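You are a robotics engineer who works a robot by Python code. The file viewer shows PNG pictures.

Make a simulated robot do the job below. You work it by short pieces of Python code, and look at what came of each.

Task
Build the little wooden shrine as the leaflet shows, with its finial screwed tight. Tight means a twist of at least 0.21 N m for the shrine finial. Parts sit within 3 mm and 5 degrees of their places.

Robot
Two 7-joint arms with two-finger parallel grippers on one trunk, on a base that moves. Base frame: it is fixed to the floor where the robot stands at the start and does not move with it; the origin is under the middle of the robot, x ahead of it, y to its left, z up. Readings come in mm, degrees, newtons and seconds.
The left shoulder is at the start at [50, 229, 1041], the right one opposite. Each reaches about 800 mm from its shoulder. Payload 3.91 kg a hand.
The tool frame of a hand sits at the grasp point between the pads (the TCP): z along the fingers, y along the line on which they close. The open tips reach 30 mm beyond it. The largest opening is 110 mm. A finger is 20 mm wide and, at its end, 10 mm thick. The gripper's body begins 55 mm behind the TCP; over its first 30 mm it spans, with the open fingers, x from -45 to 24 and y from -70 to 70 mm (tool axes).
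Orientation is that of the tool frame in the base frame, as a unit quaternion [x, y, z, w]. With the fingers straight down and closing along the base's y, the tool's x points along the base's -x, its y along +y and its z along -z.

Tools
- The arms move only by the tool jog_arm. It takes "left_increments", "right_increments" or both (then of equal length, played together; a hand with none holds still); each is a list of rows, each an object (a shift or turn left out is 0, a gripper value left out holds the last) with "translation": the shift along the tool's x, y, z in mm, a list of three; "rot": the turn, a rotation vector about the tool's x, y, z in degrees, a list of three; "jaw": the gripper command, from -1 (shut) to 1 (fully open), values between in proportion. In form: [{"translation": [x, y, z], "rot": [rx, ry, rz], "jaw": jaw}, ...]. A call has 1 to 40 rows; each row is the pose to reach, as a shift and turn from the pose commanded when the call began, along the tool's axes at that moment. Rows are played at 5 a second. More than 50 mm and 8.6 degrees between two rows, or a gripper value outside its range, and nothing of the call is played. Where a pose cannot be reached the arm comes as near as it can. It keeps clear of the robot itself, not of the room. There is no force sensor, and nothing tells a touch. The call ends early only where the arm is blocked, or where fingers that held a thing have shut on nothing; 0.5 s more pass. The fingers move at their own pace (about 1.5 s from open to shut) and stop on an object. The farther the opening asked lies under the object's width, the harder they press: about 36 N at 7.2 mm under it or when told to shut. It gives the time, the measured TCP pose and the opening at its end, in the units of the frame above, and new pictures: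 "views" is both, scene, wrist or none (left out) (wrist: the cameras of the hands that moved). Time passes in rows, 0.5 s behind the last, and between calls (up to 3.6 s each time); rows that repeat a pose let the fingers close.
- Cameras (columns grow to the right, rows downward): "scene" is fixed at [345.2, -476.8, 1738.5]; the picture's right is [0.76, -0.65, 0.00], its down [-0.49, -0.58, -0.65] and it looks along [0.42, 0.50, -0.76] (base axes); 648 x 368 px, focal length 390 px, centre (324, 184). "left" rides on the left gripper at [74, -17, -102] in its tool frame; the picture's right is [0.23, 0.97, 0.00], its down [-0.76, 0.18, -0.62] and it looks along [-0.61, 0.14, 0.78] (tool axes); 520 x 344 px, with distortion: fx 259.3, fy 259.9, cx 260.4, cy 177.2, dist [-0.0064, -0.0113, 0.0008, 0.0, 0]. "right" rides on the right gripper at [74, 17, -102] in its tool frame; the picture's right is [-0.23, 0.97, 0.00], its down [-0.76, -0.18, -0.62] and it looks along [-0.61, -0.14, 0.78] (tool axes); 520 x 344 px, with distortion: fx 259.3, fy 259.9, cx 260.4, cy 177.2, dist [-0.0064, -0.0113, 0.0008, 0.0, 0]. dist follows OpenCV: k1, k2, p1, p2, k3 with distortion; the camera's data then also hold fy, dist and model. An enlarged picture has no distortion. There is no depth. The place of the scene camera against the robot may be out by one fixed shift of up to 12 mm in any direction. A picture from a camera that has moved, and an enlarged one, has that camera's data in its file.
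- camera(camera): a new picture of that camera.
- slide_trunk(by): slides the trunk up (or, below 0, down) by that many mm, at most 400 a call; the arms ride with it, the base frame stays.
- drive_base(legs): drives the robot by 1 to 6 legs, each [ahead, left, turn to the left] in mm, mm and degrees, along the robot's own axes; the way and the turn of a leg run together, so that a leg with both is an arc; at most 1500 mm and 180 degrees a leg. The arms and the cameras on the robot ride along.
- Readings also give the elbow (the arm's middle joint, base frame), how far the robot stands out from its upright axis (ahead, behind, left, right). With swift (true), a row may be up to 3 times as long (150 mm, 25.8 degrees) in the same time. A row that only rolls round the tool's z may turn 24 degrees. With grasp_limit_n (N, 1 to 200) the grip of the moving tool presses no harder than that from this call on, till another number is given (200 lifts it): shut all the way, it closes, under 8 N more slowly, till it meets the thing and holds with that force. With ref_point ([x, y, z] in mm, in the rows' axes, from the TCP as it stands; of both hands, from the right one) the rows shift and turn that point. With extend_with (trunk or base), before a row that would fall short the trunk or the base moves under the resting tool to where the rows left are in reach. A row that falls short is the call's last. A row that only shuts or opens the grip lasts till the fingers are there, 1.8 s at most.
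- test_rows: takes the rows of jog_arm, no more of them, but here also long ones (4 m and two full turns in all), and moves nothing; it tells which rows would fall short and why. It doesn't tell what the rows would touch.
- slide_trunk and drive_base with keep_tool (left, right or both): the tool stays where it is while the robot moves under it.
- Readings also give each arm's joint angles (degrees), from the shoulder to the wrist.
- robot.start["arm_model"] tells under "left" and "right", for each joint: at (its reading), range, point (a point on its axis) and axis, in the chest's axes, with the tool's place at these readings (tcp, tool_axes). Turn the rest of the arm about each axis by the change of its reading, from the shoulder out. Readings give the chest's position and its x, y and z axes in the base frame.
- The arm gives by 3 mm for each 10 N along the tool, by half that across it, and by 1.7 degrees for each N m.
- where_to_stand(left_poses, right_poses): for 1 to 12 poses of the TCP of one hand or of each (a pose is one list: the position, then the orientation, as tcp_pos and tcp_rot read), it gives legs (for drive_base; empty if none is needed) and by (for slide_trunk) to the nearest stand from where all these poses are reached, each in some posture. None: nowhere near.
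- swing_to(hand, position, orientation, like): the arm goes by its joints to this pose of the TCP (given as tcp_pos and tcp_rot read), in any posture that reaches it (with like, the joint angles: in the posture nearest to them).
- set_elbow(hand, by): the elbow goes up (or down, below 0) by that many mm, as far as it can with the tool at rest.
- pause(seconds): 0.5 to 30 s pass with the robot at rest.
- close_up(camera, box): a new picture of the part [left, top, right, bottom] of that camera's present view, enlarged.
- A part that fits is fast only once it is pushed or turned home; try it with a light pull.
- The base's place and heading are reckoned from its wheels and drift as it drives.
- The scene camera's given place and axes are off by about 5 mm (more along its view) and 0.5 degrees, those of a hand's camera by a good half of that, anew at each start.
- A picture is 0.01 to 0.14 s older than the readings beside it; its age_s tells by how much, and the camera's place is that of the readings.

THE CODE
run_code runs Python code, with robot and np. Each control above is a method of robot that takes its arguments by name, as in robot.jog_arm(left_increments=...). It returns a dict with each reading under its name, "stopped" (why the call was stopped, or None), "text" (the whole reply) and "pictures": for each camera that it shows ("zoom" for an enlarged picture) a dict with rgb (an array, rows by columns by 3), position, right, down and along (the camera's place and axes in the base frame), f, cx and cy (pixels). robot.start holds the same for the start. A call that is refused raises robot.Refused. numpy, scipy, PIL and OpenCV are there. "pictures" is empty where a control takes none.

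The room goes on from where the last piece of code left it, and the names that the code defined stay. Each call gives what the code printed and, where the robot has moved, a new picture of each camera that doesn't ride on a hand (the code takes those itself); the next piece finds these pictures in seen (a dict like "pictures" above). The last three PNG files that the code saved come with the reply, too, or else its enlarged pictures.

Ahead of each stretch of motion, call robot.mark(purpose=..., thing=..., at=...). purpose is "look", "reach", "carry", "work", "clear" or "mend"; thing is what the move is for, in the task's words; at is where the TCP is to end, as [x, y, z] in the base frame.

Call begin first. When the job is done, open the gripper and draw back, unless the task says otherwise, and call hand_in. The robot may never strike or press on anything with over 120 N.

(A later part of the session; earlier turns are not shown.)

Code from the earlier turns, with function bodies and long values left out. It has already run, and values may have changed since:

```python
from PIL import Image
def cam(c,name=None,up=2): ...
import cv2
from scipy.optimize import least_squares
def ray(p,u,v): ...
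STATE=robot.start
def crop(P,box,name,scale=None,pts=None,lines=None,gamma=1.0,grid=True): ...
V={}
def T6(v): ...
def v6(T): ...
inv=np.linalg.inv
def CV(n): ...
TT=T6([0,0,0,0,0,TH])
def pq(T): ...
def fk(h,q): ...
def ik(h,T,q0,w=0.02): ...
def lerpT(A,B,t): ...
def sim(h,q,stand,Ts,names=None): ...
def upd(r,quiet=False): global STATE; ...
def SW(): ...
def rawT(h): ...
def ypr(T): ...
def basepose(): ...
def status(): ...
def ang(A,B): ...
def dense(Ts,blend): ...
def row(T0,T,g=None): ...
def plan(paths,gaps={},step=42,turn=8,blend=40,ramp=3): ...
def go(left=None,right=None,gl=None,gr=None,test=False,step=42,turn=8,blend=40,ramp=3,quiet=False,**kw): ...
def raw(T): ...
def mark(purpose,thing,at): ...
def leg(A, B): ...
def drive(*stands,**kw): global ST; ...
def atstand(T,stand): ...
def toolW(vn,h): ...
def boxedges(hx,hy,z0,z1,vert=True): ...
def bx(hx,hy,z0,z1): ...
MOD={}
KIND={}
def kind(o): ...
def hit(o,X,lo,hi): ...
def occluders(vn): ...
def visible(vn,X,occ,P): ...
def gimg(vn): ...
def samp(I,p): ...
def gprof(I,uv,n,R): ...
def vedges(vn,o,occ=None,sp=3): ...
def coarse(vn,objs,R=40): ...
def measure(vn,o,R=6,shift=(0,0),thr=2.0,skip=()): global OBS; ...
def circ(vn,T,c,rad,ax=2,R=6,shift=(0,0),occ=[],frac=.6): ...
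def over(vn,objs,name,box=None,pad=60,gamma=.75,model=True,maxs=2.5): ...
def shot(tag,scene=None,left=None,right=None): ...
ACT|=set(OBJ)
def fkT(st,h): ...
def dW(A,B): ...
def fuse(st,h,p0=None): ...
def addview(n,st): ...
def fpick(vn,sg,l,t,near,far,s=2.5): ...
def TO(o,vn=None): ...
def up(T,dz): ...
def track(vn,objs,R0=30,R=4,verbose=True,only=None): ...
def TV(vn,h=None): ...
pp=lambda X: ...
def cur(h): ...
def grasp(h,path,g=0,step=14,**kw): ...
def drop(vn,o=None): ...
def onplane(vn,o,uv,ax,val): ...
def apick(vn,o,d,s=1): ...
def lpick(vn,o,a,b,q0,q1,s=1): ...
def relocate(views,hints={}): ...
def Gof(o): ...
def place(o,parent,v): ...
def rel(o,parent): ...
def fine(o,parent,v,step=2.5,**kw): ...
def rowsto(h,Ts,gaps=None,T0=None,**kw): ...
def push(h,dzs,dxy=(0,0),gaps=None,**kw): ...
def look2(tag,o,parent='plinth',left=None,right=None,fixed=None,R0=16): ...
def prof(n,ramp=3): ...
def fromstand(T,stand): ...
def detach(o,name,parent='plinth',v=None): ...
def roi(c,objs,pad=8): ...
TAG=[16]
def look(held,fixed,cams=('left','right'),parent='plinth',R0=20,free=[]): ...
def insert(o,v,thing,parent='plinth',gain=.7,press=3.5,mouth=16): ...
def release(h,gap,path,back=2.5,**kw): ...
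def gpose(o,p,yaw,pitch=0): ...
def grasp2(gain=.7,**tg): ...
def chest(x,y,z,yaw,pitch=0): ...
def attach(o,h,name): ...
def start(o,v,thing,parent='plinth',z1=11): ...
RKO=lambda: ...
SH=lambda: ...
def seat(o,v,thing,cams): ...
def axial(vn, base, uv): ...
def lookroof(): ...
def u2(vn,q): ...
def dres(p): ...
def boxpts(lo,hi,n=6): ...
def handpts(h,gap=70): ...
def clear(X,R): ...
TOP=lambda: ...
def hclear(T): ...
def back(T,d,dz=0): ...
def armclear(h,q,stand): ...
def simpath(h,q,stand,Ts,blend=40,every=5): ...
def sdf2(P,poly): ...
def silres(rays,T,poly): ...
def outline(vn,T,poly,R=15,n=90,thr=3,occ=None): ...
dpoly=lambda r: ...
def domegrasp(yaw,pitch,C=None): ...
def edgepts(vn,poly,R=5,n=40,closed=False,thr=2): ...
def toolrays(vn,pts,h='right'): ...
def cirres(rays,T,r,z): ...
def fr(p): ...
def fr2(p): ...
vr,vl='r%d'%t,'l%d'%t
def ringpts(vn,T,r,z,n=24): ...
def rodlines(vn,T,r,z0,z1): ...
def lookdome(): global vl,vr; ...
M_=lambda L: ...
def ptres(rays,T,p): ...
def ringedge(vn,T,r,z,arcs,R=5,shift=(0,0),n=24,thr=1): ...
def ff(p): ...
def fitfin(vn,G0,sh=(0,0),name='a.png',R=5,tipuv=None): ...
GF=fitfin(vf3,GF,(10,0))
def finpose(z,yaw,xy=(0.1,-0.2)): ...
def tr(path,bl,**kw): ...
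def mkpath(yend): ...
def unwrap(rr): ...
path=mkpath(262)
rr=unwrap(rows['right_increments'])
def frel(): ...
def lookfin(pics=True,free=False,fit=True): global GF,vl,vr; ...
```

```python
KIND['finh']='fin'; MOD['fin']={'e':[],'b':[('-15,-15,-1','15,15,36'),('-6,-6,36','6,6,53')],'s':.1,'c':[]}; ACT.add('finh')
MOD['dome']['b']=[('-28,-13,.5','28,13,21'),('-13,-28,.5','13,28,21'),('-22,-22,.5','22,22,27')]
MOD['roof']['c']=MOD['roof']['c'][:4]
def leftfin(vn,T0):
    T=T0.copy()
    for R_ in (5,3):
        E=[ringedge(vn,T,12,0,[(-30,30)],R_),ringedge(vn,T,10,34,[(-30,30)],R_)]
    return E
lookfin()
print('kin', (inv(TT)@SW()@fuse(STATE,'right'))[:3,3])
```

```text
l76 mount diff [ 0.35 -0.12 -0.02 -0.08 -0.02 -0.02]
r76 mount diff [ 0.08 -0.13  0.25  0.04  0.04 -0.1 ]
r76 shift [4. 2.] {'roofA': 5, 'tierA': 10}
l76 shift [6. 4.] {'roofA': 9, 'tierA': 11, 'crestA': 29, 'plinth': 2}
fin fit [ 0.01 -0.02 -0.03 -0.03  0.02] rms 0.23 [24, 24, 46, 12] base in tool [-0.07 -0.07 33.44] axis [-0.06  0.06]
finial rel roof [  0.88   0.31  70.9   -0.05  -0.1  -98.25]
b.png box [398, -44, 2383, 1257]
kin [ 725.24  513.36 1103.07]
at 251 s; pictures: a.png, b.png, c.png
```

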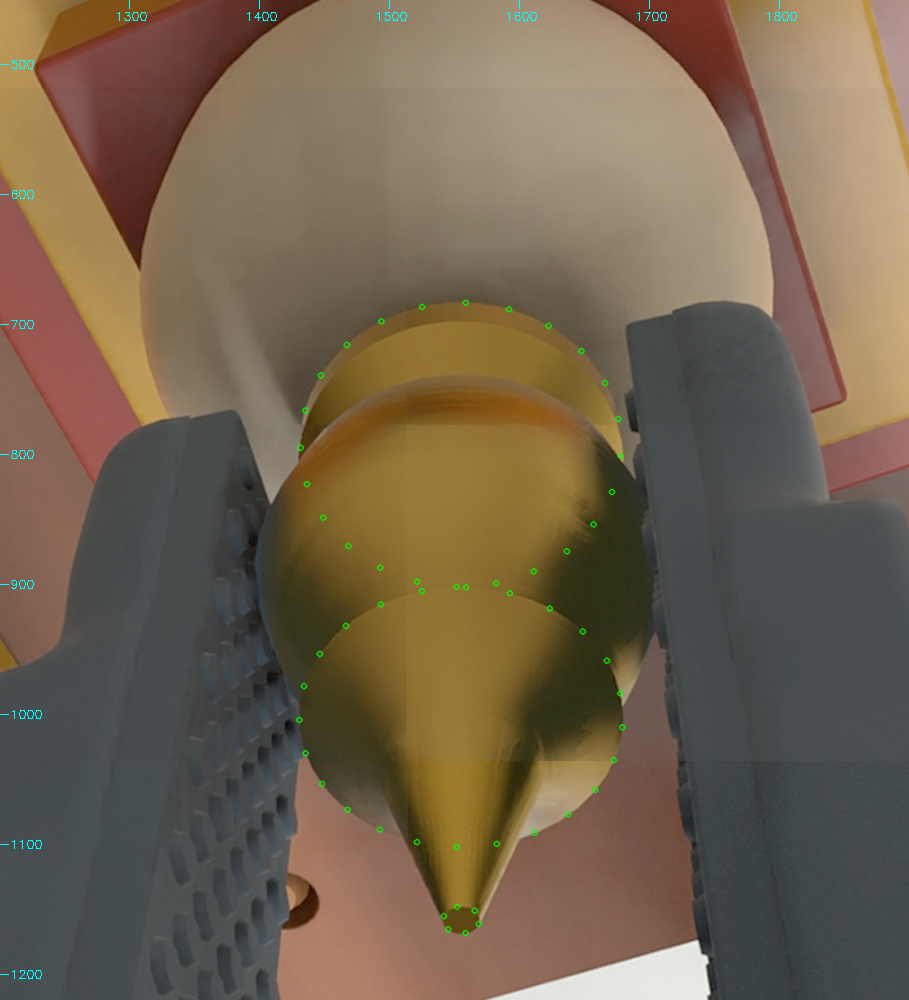

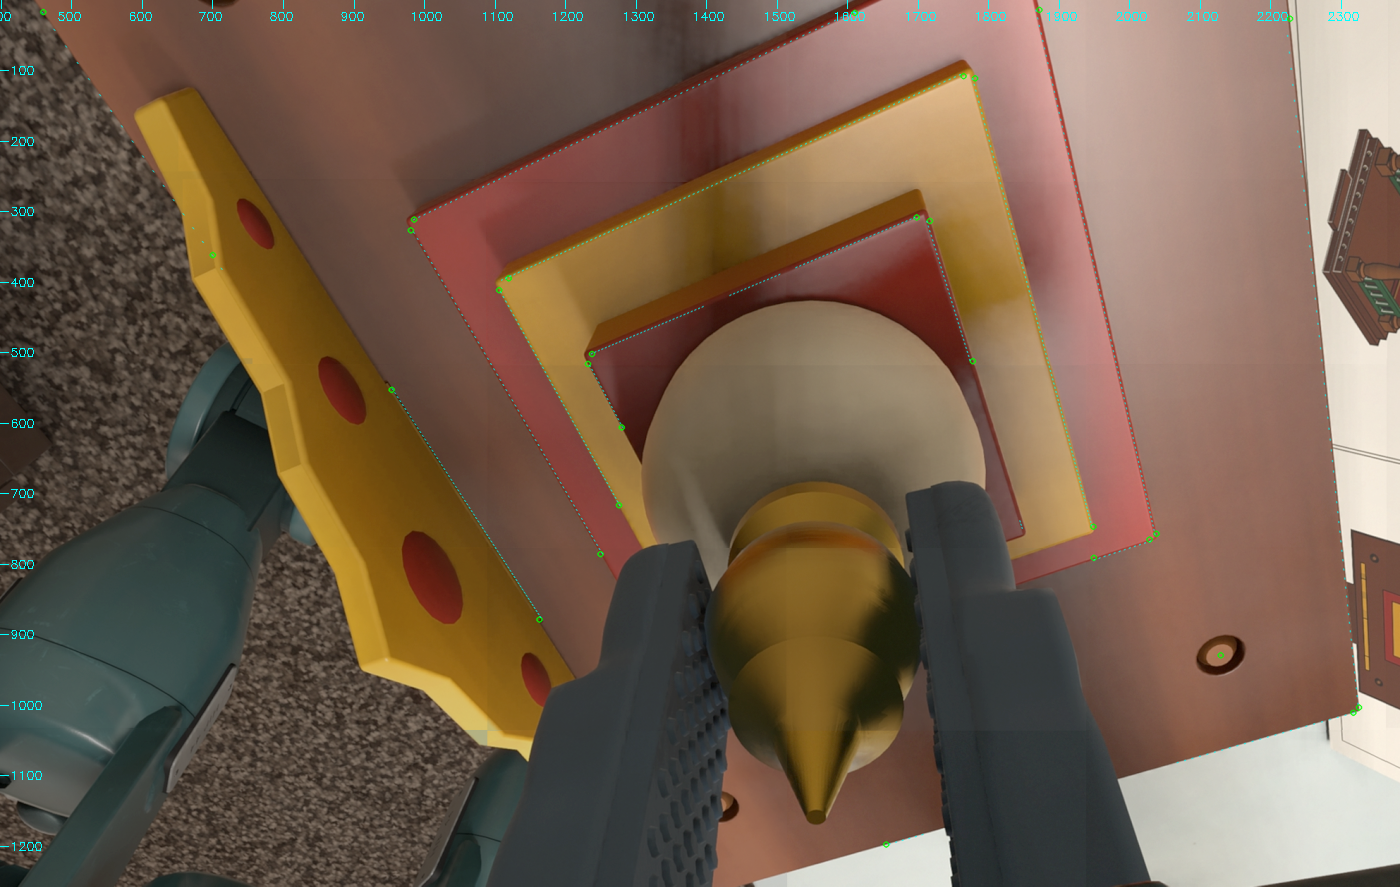

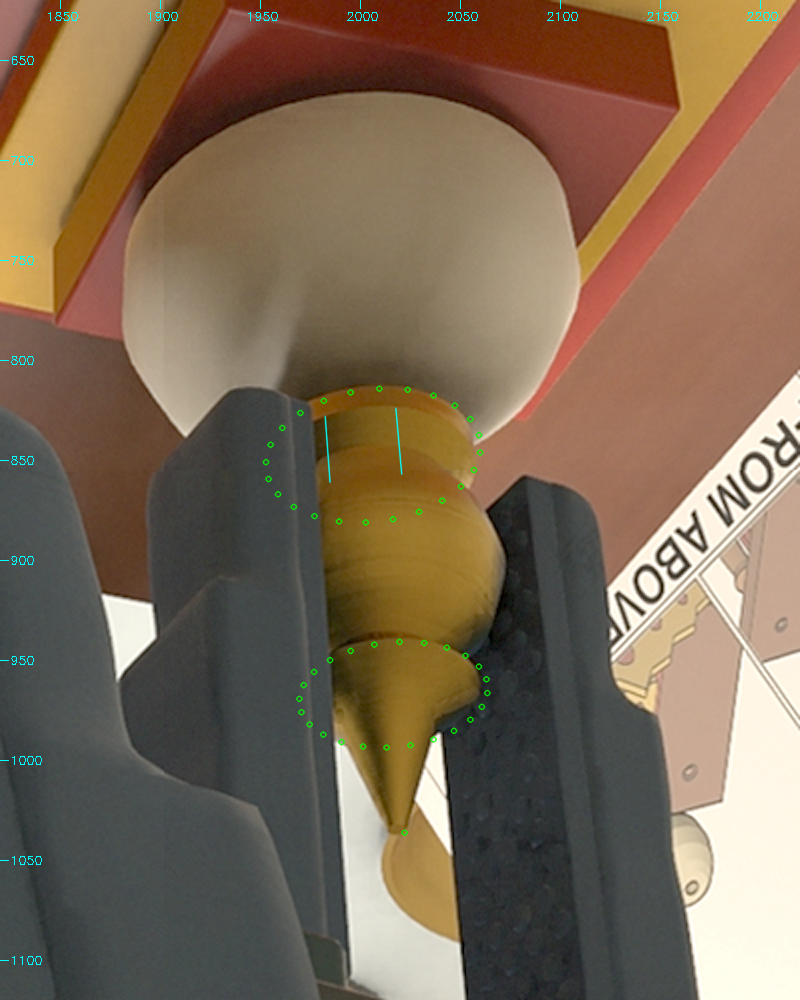

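```python
mark('work','finial',finpose(64,262))
push('right',[-1,-2,-3],dxy=(-.4,0))
lookfin(pics=False)
print('kin', (inv(TT)@SW()@fuse(STATE,'right'))[:3,3]); status()
def lpic(name='c.png'):
    T=cur('right')@GF; crop(V[vl],[1820,620,2220,1120],name,gamma=.6,pts=np.vstack([ringpts(vl,T,12,0),ringpts(vl,T,10,34),ringpts(vl,T,.01,52,1)]))
lpic()
```

```text
miss right [-0.13 -1.07  2.05  0.03 -0.08  0.11] gap 26.3 t 252.3
l77 mount diff [ 0.4  -0.13  0.04 -0.08  0.02 -0.03]
r77 mount diff [ 0.14 -0.1   0.01  0.03  0.1  -0.03]
r77 shift [4. 4.] {'roofA': 5, 'tierA': 10}
l77 shift [4. 4.] {'roofA': 9, 'tierA': 11, 'crestA': 29, 'plinth': 2}
fin fit [-0.02  0.03 -0.02  0.02  0.09] rms 0.21 [24, 24, 45, 12] base in tool [-0.06 -0.04 33.45] axis [-0.15  0.04]
finial rel roof [  0.25  -0.21  69.07   0.02   0.09 -98.13]
kin [ 724.23  512.6  1101.72]
left [ 604.33  664.77 1241.77] ypr [-89.95  20.3   -0.22] gap 24.1 q [94.5, 40.5, -70.4, 90.5, 114.0, -105.3, -65.7]
right [ 724.07  513.07 1100.87] ypr [-97.84   0.15   0.04] gap 26.3 q [93.4, 19.3, -91.9, 90.9, 93.2, -89.3, -156.8]
t 252.3 base [320.1  281.73  33.88] chest z 1277.6 out [550.0, 295.0, 487.0, 370.0]
at 252 s; pictures: scene, c.png
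```

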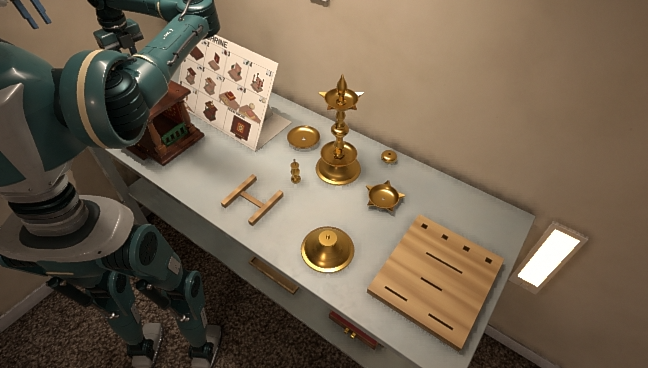

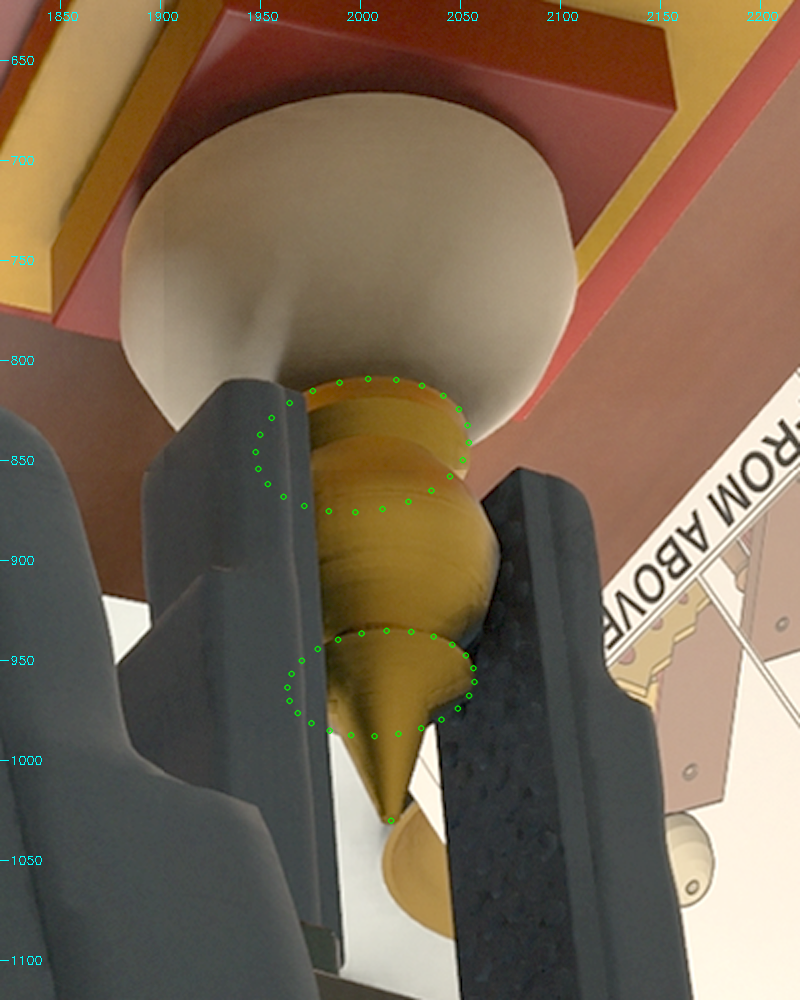

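```python
LB=V['l76']['rgb'].copy()
def ldiff(vn,base=None):
    base=LB if base is None else base; A=cv2.GaussianBlur(cv2.cvtColor(base,cv2.COLOR_RGB2GRAY).astype(np.float32),(0,0),1); B=cv2.GaussianBlur(cv2.cvtColor(V[vn]['rgb'],cv2.COLOR_RGB2GRAY).astype(np.float32),(0,0),1); out={}
    for n,(x,y) in dict(roofFL=(1892,232),roofBL=(2442,382),roofFR=(1660,812),tierFL=(1878,432),tierBL=(2285,545),plinth=(1640,440),leaflet=(2700,560),leaf2=(2480,730)).items():
        h=36; s=45; M=cv2.matchTemplate(B[y-h-s:y+h+s,x-h-s:x+h+s],A[y-h:y+h,x-h:x+h],cv2.TM_CCOEFF_NORMED); j,i=np.unravel_index(M.argmax(),M.shape); i=np.clip(i,1,2*s-1); j=np.clip(j,1,2*s-1)
        sp=lambda a,b,c:(a-c)/(2*(a-2*b+c)); out[n]=(round(float(i-s+sp(*M[j,i-1:i+2])),1),round(float(j-s+sp(*M[j-1:j+2,i])),1),round(float(M.max()),2))
    print(out)
def rollprof(A,mx=23.5):
    n=1
    while True:
        w=np.minimum(np.minimum(np.arange(1,n+1),np.arange(n,0,-1))/2.5,1)
        if w.sum()*mx>=abs(A): break
        n+=1
    return np.cumsum(w)/w.sum()*A
def roll(A,dz=0,mx=23.5,jaw=None,**kw):
    rr=[{'rot':[0,0,float(a)],'translation':[0,0,float(dz*a/A)]} for a in rollprof(A,mx)]
    if jaw is not None:
        for r_ in rr: r_['jaw']=jaw
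    r=upd(robot.jog_arm(right_increments=rr,**kw),True); print('stopped',r['stopped'],'q',STATE['right_joint angles'],'gap',STATE['right_finger_gap'],'t',STATE['clock']); return r
mark('work','finial',finpose(64,262))
try:
    roll(90,dz=.9,mx=18,grasp_limit_n=10)
    lookfin(pics=False); ldiff(vl); lpic()
except robot.Refused as e: print('refused',e)
```

```text
stopped None q [95.7, 19.0, -95.0, 90.8, 95.4, -87.3, -67.0] gap 26.7 t 254.1
l78 mount diff [ 0.13  0.08 -0.16 -0.08  0.02  0.02]
r78 mount diff [ 0.03 -0.11 -0.01 -0.03 -0.03 -0.04]
r78 shift [2. 0.] {'roofA': 6, 'tierA': 10}
l78 shift [4. 6.] {'roofA': 9, 'tierA': 11, 'crestA': 28, 'plinth': 2}
fin fit [ 0.1  -0.11  0.05 -0.31 -0.3 ] rms 0.2 [24, 24, 47, 12] base in tool [-0.16 -0.15 33.4 ] axis [0.16 0.35]
finial rel roof [  0.27  -0.27  68.83  -0.04   0.01 172.05]
{'roofFL': (0.5, -0.9, 0.97), 'roofBL': (0.6, -1.0, 0.95), 'roofFR': (-0.8, -0.5, 0.99), 'tierFL': (-0.4, -0.4, 0.99), 'tierBL': (-1.3, -0.5, 0.96), 'plinth': (0.2, -0.5, 0.99), 'leaflet': (0.8, -0.8, 1.0), 'leaf2': (0.8, -0.7, 0.98)}
at 254 s; pictures: scene, c.png
```

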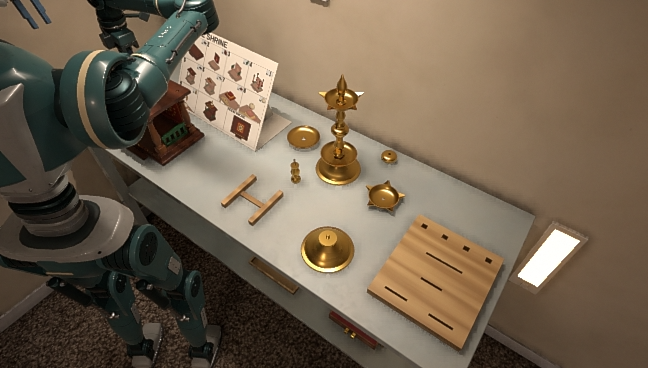

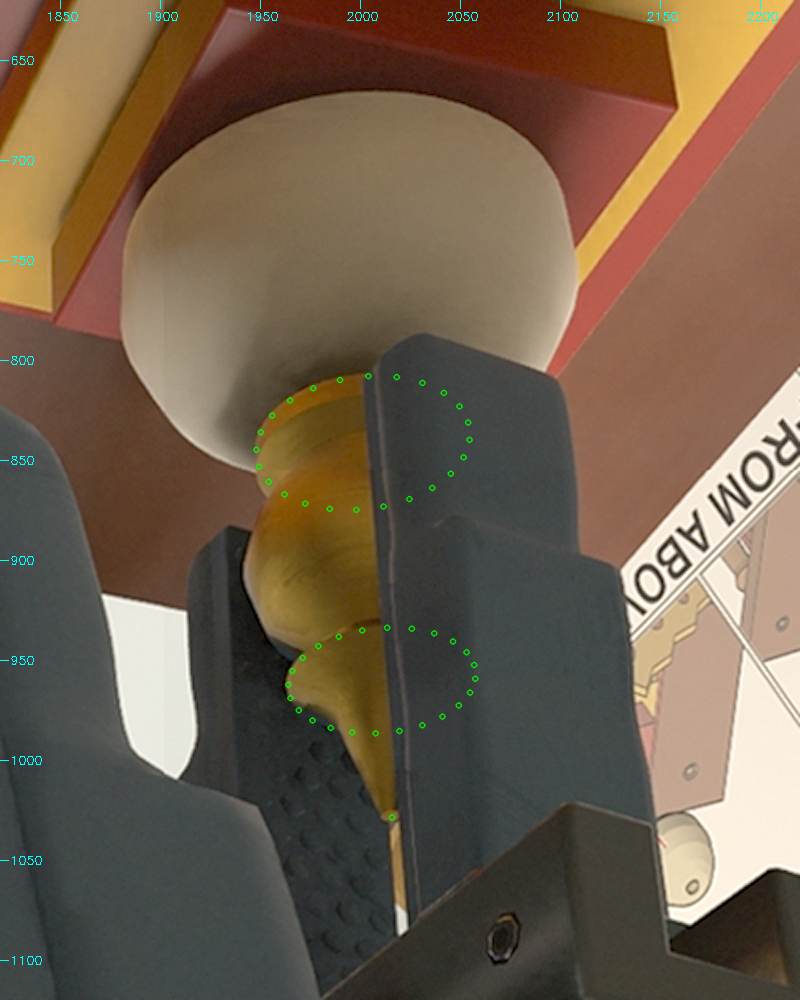

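```python
roll(228,dz=.8)
lookfin(pics=False); ldiff(vl); lpic()
```

```text
stopped None q [101.6, 18.0, -102.9, 90.7, 101.0, -81.2, 160.3] gap 26.7 t 256.8
l79 mount diff [ 0.16  0.05 -0.02 -0.07  0.07 -0.04]
r79 mount diff [-0.04  0.38 -0.02 -0.06  0.    0.  ]
r79 shift [2. 6.] {'roofA': 5, 'tierA': 9}
l79 shift [ 4. -2.] {'roofA': 9, 'tierA': 11, 'crestA': 29, 'plinth': 2}
fin fit [-0.2   0.13  0.31  0.43  0.57] rms 0.25 [24, 24, 46, 12] base in tool [ 0.04 -0.02 33.09] axis [-0.41 -0.08]
finial rel roof [  0.23  -0.49  67.49  -0.     0.05 -56.07]
{'roofFL': (0.2, -2.6, 0.9), 'roofBL': (0.3, -2.2, 0.96), 'roofFR': (-1.0, -1.2, 0.99), 'tierFL': (-0.4, -1.8, 0.99), 'tierBL': (-1.1, -1.7, 0.99), 'plinth': (-0.0, -1.7, 0.97), 'leaflet': (1.2, -1.7, 1.0), 'leaf2': (0.9, -1.3, 0.99)}
at 257 s; pictures: scene, c.png
```

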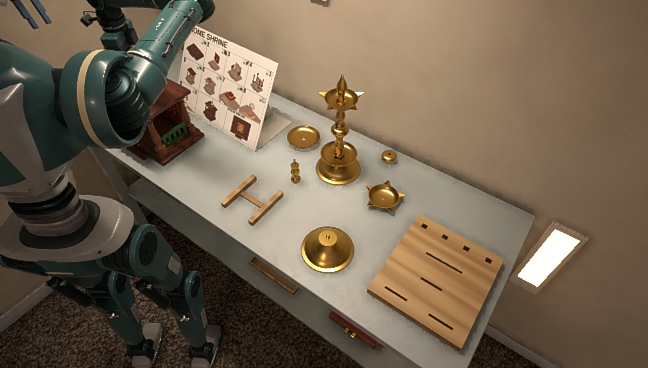

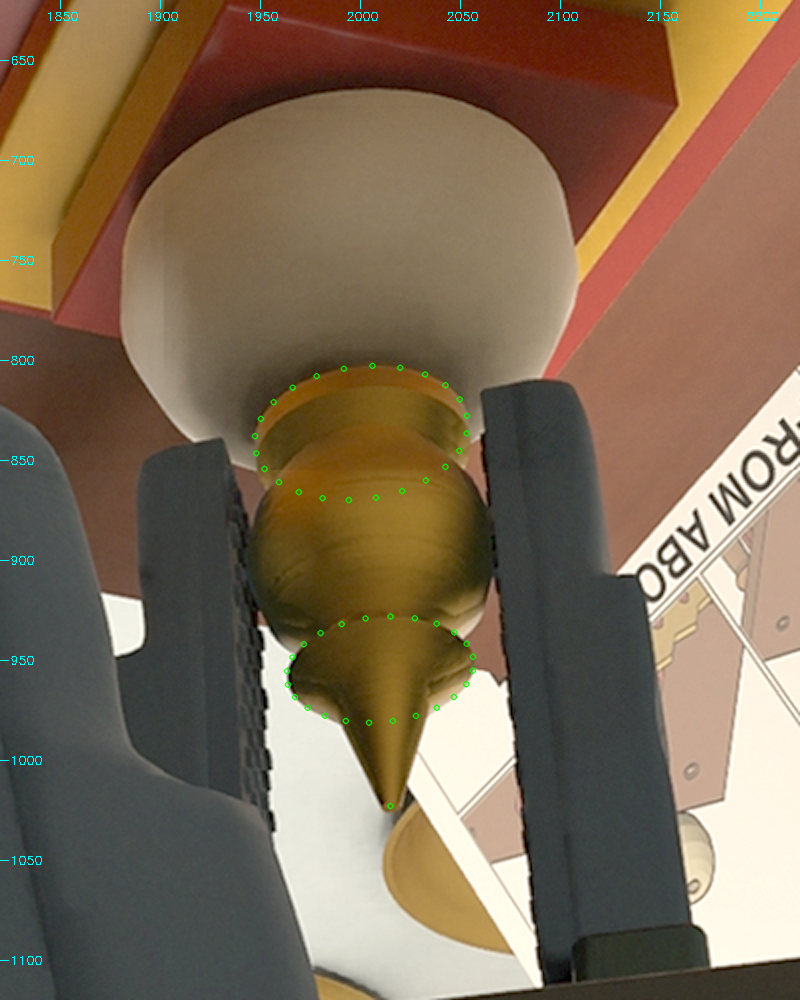

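```python
def finz(vn,z0,name=None,arc=(-35,35)):
    TR=TO('roofA'); o=(inv(TT@TR)@[*ray(CV(vn),0,0)[0],1])[:3]; n=np.array([-o[1],o[0]]); n/=np.linalg.norm(n); p=np.array([0,z0])
    mk=lambda p:TR@T6([*(p[0]*n+[.2,-.3]),p[1],0,0,0])
    for R_ in (5,3,3):
        T=mk(p); E=[ringedge(vn,T,12,0,[arc],R_),ringedge(vn,T,12,3,[arc],R_),ringedge(vn,T,1.05,52,[(130,230)],R_,n=8)]
        Rs=[[ray(CV(vn),*u) for u in e] for e in E]
        f=lambda p:np.r_[cirres(Rs[0],TT@mk(p),12,0),cirres(Rs[1],TT@mk(p),12,3),cirres(Rs[2],TT@mk(p),1.05,52),p[0]*.3]/.1
        p=least_squares(f,p,loss='soft_l1').x
    zs=[least_squares(lambda z:cirres(R,TT@mk([p[0],z[0]]),r,h),[p[1]]).x[0] if len(R) else np.nan for R,r,h in zip(Rs,(12,12,1.05),(0,3,52))]
    if name: crop(V[vn],[1880,740,2120,1060],name,gamma=.6,pts=np.vstack(E))
    print(vn,p.round(2),np.round(zs,2)); return p[1]
finz('l74',81,arc=(-20,35)); finz('l76',70.6,arc=(-20,35)); finz('l77',69,'a.png',arc=(-20,35)); finz('l79',68,'b.png')
```

```text
l74 [ 0.92 79.98] [79.93 79.97 80.08]
l76 [-0.17 70.21] [70.18 70.25 70.2 ]
l77 [ 0.03 68.78] [68.71 68.81 68.9 ]
l79 [ 0.02 67.7 ] [67.66 67.72 67.81]
at 257 s; pictures: a.png, b.png
```

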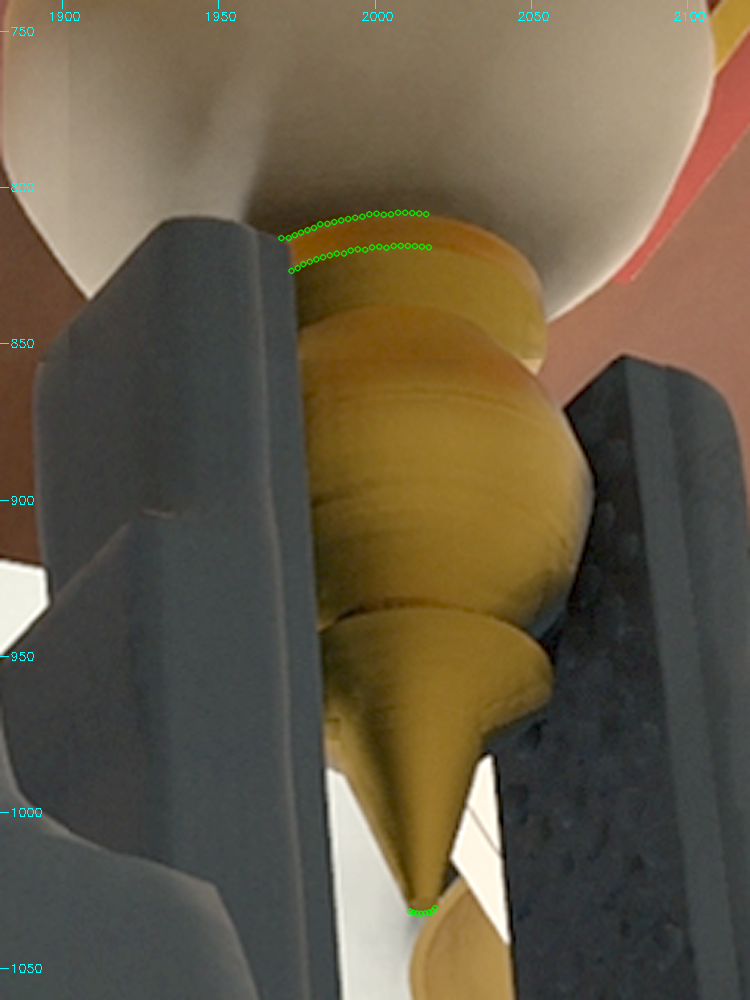

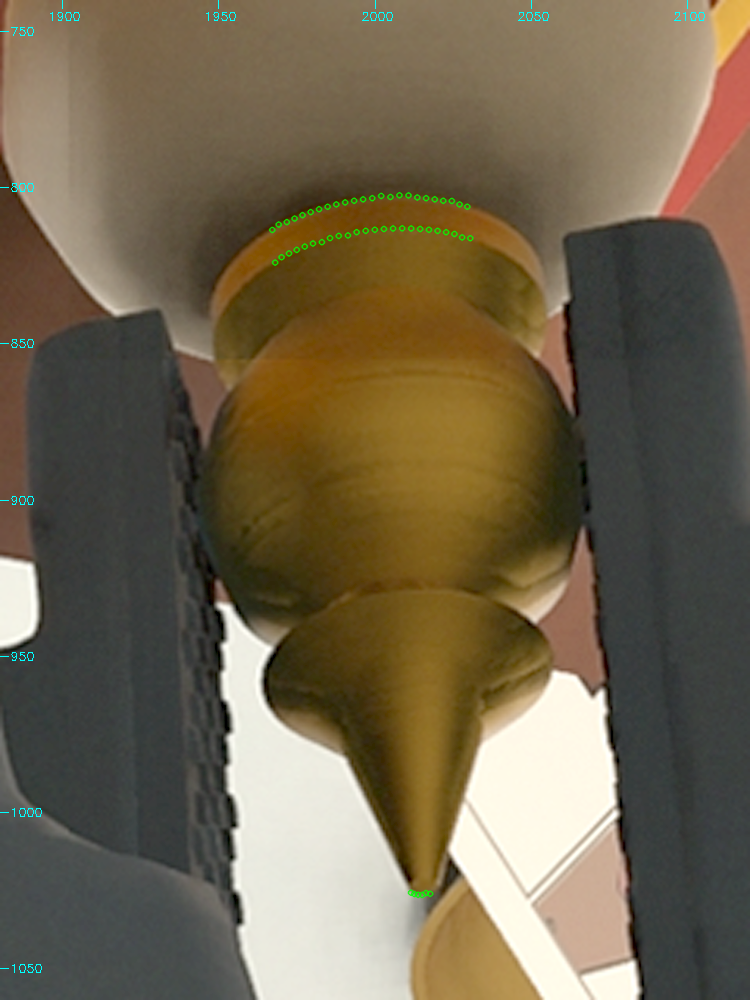

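```python
def rewind(A=320,lift=0,gap=39,close=False,dxy=(0,0)):
    j=gap/55-1; d=cur('right')[:3,:3].T@[dxy[0],dxy[1],0]
    rr=[{'jaw':j}]+[{'rot':[0,0,float(-a)],'translation':[float(d[0]*a/A),float(d[1]*a/A),float(-lift*a/A)],'jaw':j} for a in rollprof(A)]
    if close: rr.append({**rr[-1],'jaw':-1})
    r=upd(robot.jog_arm(right_increments=rr),True); print('stopped',r['stopped'],'q',STATE['right_joint angles'],'gap',STATE['right_finger_gap'],'t',STATE['clock'])
mark('work','finial',finpose(64,262))
rewind(320,lift=1.0)
lookfin(pics=False,fit=False); ldiff(vl); finz(vl,67.7,'b.png',arc=(-20,35))
G2=fitfin(vr,inv(cur('right'))@TO('roofA')@T6([.2,-.3,67.9,0,0,frel()[5]]))
```

```text
stopped None q [93.1, 19.1, -92.4, 90.9, 92.8, -89.0, -158.7] gap 39.3 t 260.8
l80 mount diff [ 0.15  0.02 -0.02 -0.08  0.03 -0.05]
r80 mount diff [-0.05 -0.12 -0.03 -0.08  0.09 -0.02]
r80 shift [16. 10.] {'roofA': 3, 'tierA': 9}
l80 shift [6. 2.] {'roofA': 9, 'tierA': 11, 'crestA': 28, 'plinth': 2}
finial rel roof [  0.26   0.85  66.31   0.22   0.15 -96.01]
{'roofFL': (-0.8, 0.6, 0.98), 'roofBL': (-0.4, 0.2, 0.96), 'roofFR': (-1.1, 0.4, 0.99), 'tierFL': (-1.4, 0.8, 1.0), 'tierBL': (-1.9, 1.0, 1.0), 'plinth': (-0.1, -0.7, 0.99), 'leaflet': (0.1, 0.0, 1.0), 'leaf2': (0.2, 0.1, 1.0)}
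l80 [ 0.04 67.69] [67.66 67.7  67.86]
fin fit [ 0.06  0.6  -0.08  0.76 -1.12] rms 0.82 [8, 7, 48, 5] base in tool [-1.17  0.64 31.58] axis [ 0.86 -0.63]
at 261 s; pictures: scene, b.png, a.png
```

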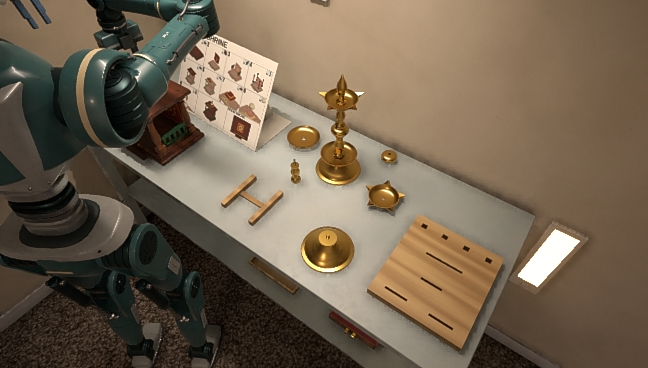

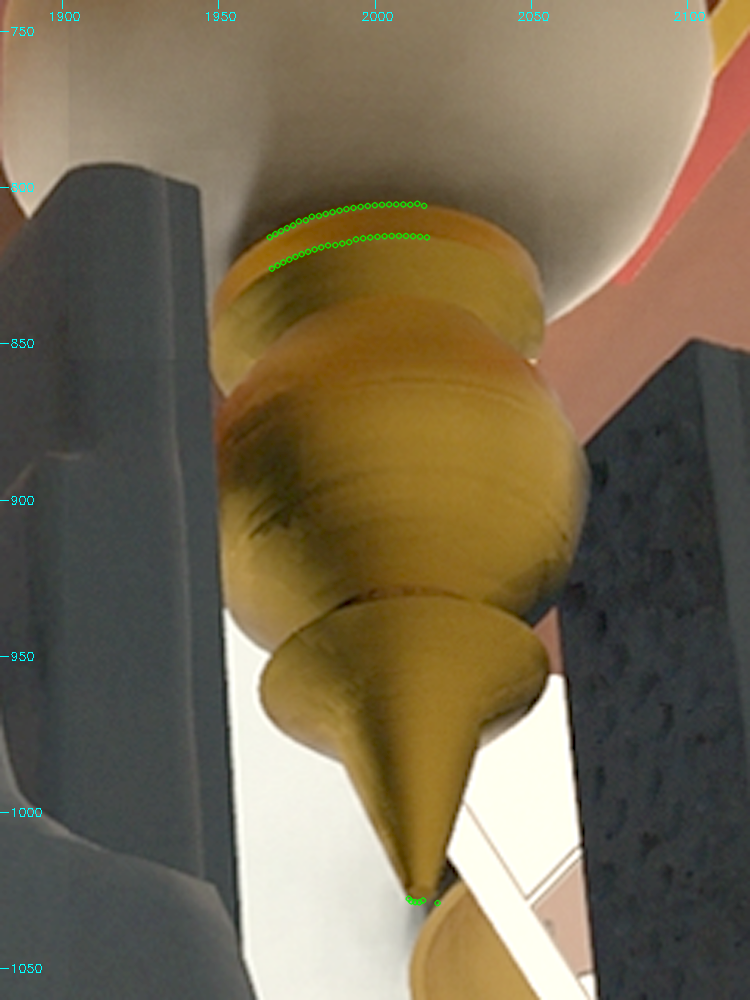

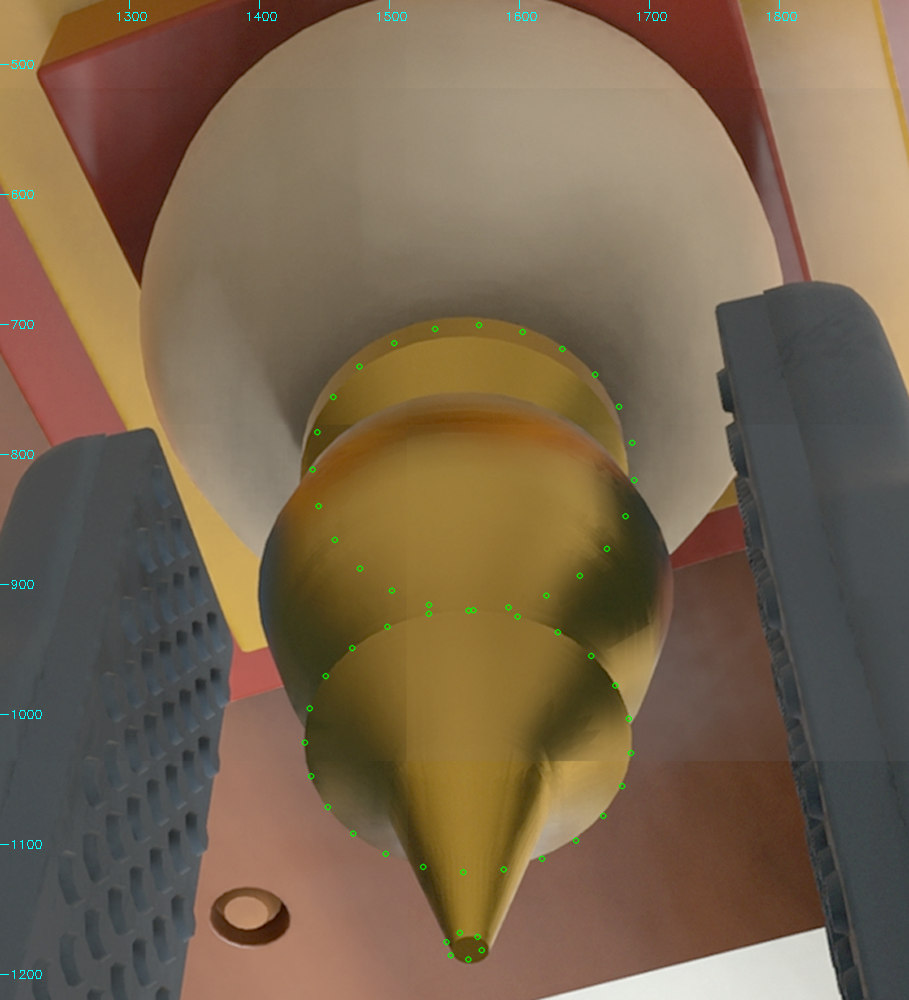

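```python
GF=fitfin(vr,inv(cur('right'))@TO('roofA')@T6([.2,-.3,67.9,0,0,frel()[5]]),sh=(0,-7),name=None)
def stroke(A=320,dz=None,mx=23.5,**kw):
    dz=A/360*1.25 if dz is None else dz
    rr=[{'jaw':-1}]+[{'rot':[0,0,float(a)],'translation':[0,0,float(dz*a/A)],'jaw':-1} for a in rollprof(A,mx)]
    r=upd(robot.jog_arm(right_increments=rr,**kw),True); print('stopped',r['stopped'],'q',STATE['right_joint angles'],'gap',STATE['right_finger_gap'],'t',STATE['clock'])
mark('work','finial',finpose(64,262))
stroke(320)
lookfin(pics=False); ldiff(vl); finz(vl,66.6,'b.png')
```

```text
fin fit [-0.81  0.08  0.02 -0.14  0.07] rms 0.2 [24, 24, 48, 12] base in tool [-0.3   0.12 31.48] axis [-0.34  0.28]
stopped None q [101.8, 18.0, -103.6, 90.7, 101.5, -80.5, 160.2] gap 27.2 t 265.5
l81 mount diff [ 0.39 -0.    0.09 -0.07  0.06 -0.05]
r81 mount diff [-0.06  0.15  0.18 -0.03 -0.06 -0.01]
r81 shift [6. 0.] {'roofA': 6, 'tierA': 11}
l81 shift [4. 0.] {'roofA': 9, 'tierA': 11, 'crestA': 29, 'plinth': 2}
fin fit [-0.31 -0.08 -0.22  0.36 -0.07] rms 0.63 [24, 24, 23, 4] base in tool [ 0.01  0.04 31.69] axis [-0.27 -0.09]
finial rel roof [  0.19   0.37  67.    -0.25   0.05 -56.24]
{'roofFL': (0.1, -1.3, 0.9), 'roofBL': (-0.3, -0.7, 0.97), 'roofFR': (-1.4, -0.8, 0.99), 'tierFL': (-0.5, -0.8, 0.99), 'tierBL': (-1.4, -0.1, 0.99), 'plinth': (-0.2, -1.4, 0.97), 'leaflet': (0.3, -0.6, 1.0), 'leaf2': (0.2, -0.5, 0.97)}
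l81 [-0.02 66.58] [66.54 66.58 66.7 ]
at 265 s; pictures: scene, b.png
```

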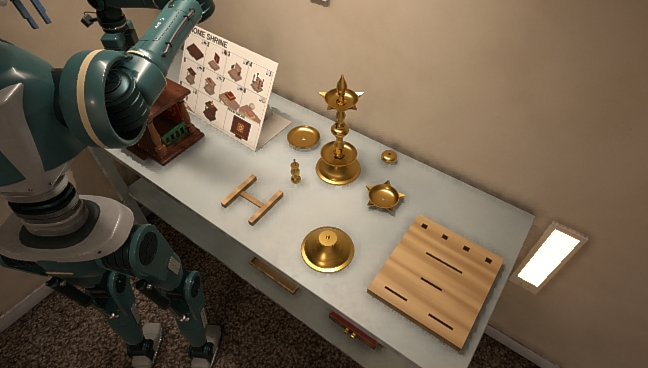

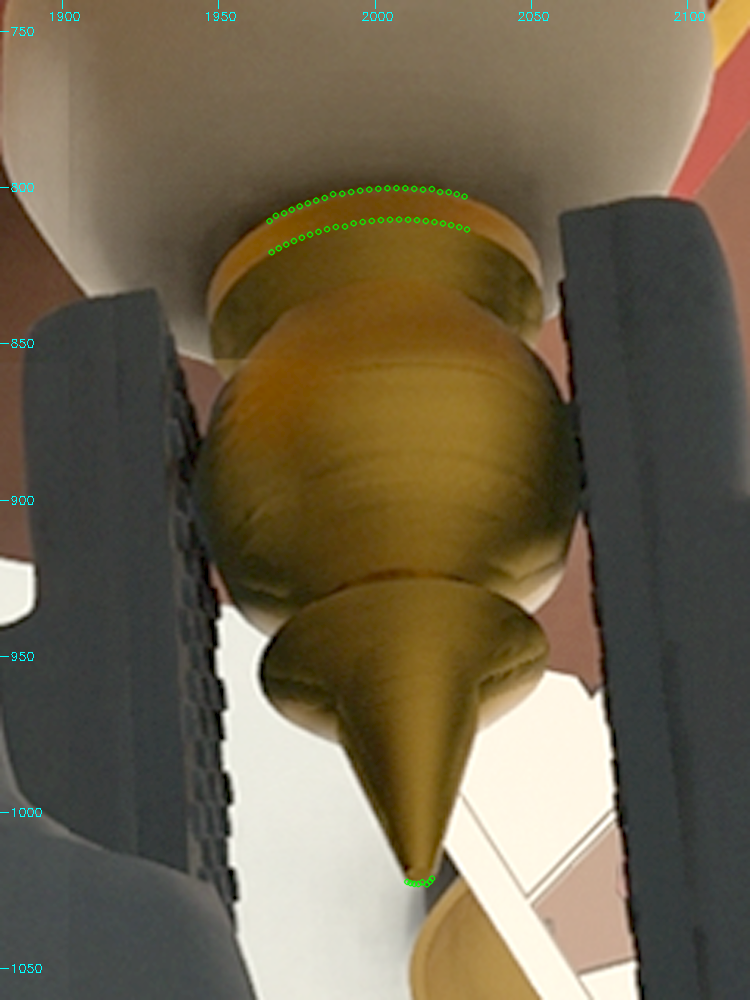

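```python
mark('work','finial',finpose(64,262))
rewind(320,lift=.3); stroke(320)
lookfin(pics=False); ldiff(vl); finz(vl,65.5,'b.png')
```

```text
stopped None q [93.3, 19.2, -92.5, 91.0, 93.0, -88.7, -158.9] gap 39.0 t 269.5
stopped None q [101.1, 18.1, -102.7, 90.7, 100.7, -81.2, 160.5] gap 26.9 t 274.2
l82 mount diff [ 0.24 -0.04 -0.11 -0.08  0.04 -0.05]
r82 mount diff [-0.    0.13 -0.18 -0.09 -0.02 -0.1 ]
r82 shift [2. 4.] {'roofA': 6, 'tierA': 11}
l82 shift [4. 0.] {'roofA': 9, 'tierA': 11, 'crestA': 28, 'plinth': 2}
fin fit [ 0.16  0.01 -0.37  0.15 -0.03] rms 0.24 [24, 24, 46, 12] base in tool [-0.15  0.04 32.07] axis [-0.24 -0.24]
finial rel roof [  0.32   0.23  65.72  -0.1   -0.06 -56.31]
{'roofFL': (-0.1, -0.8, 0.9), 'roofBL': (-0.6, 0.1, 0.98), 'roofFR': (-1.7, -0.4, 0.98), 'tierFL': (-0.8, -0.1, 0.99), 'tierBL': (-1.7, 0.1, 0.99), 'plinth': (-0.2, -1.4, 0.98), 'leaflet': (0.1, -0.1, 1.0), 'leaf2': (0.1, -0.1, 1.0)}
l82 [ 0.   65.53] [65.5  65.52 65.69]
at 274 s; pictures: scene, b.png
```

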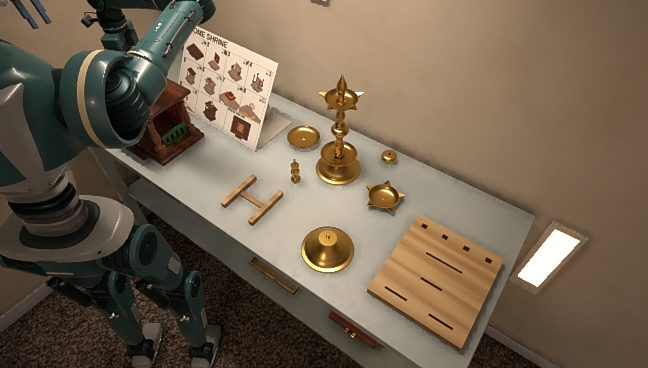

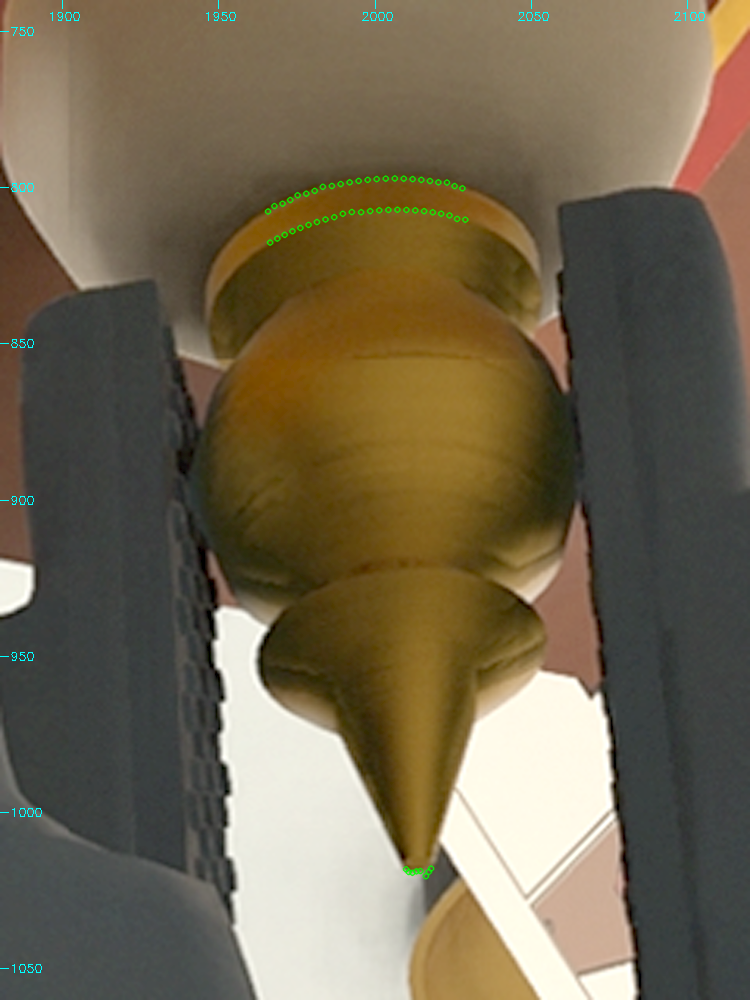

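```python
def hp(vn,box=[1380,660,1730,1200],s=8,g=6):
    l,t_,r,b=box; A=np.log(V[vn]['rgb'][t_:b,l:r].astype(np.float32).mean(2)+10); D=cv2.GaussianBlur(A,(0,0),1)-cv2.GaussianBlur(A,(0,0),s); return np.clip(128+D*g*255,0,255).astype(np.uint8)
im=np.hstack([hp('r79'),hp('r81'),hp('r82')]); Image.fromarray(cv2.resize(im,None,fx=1.6,fy=1.6,interpolation=cv2.INTER_CUBIC)).save('a.png')
im=np.hstack([crop(V[v],[1380,660,1730,1200],None,scale=1.6,gamma=.6,grid=False) for v in ('r79','r81','r82')]); Image.fromarray(im).save('b.png')
```

```text
at 274 s; pictures: a.png, b.png
```

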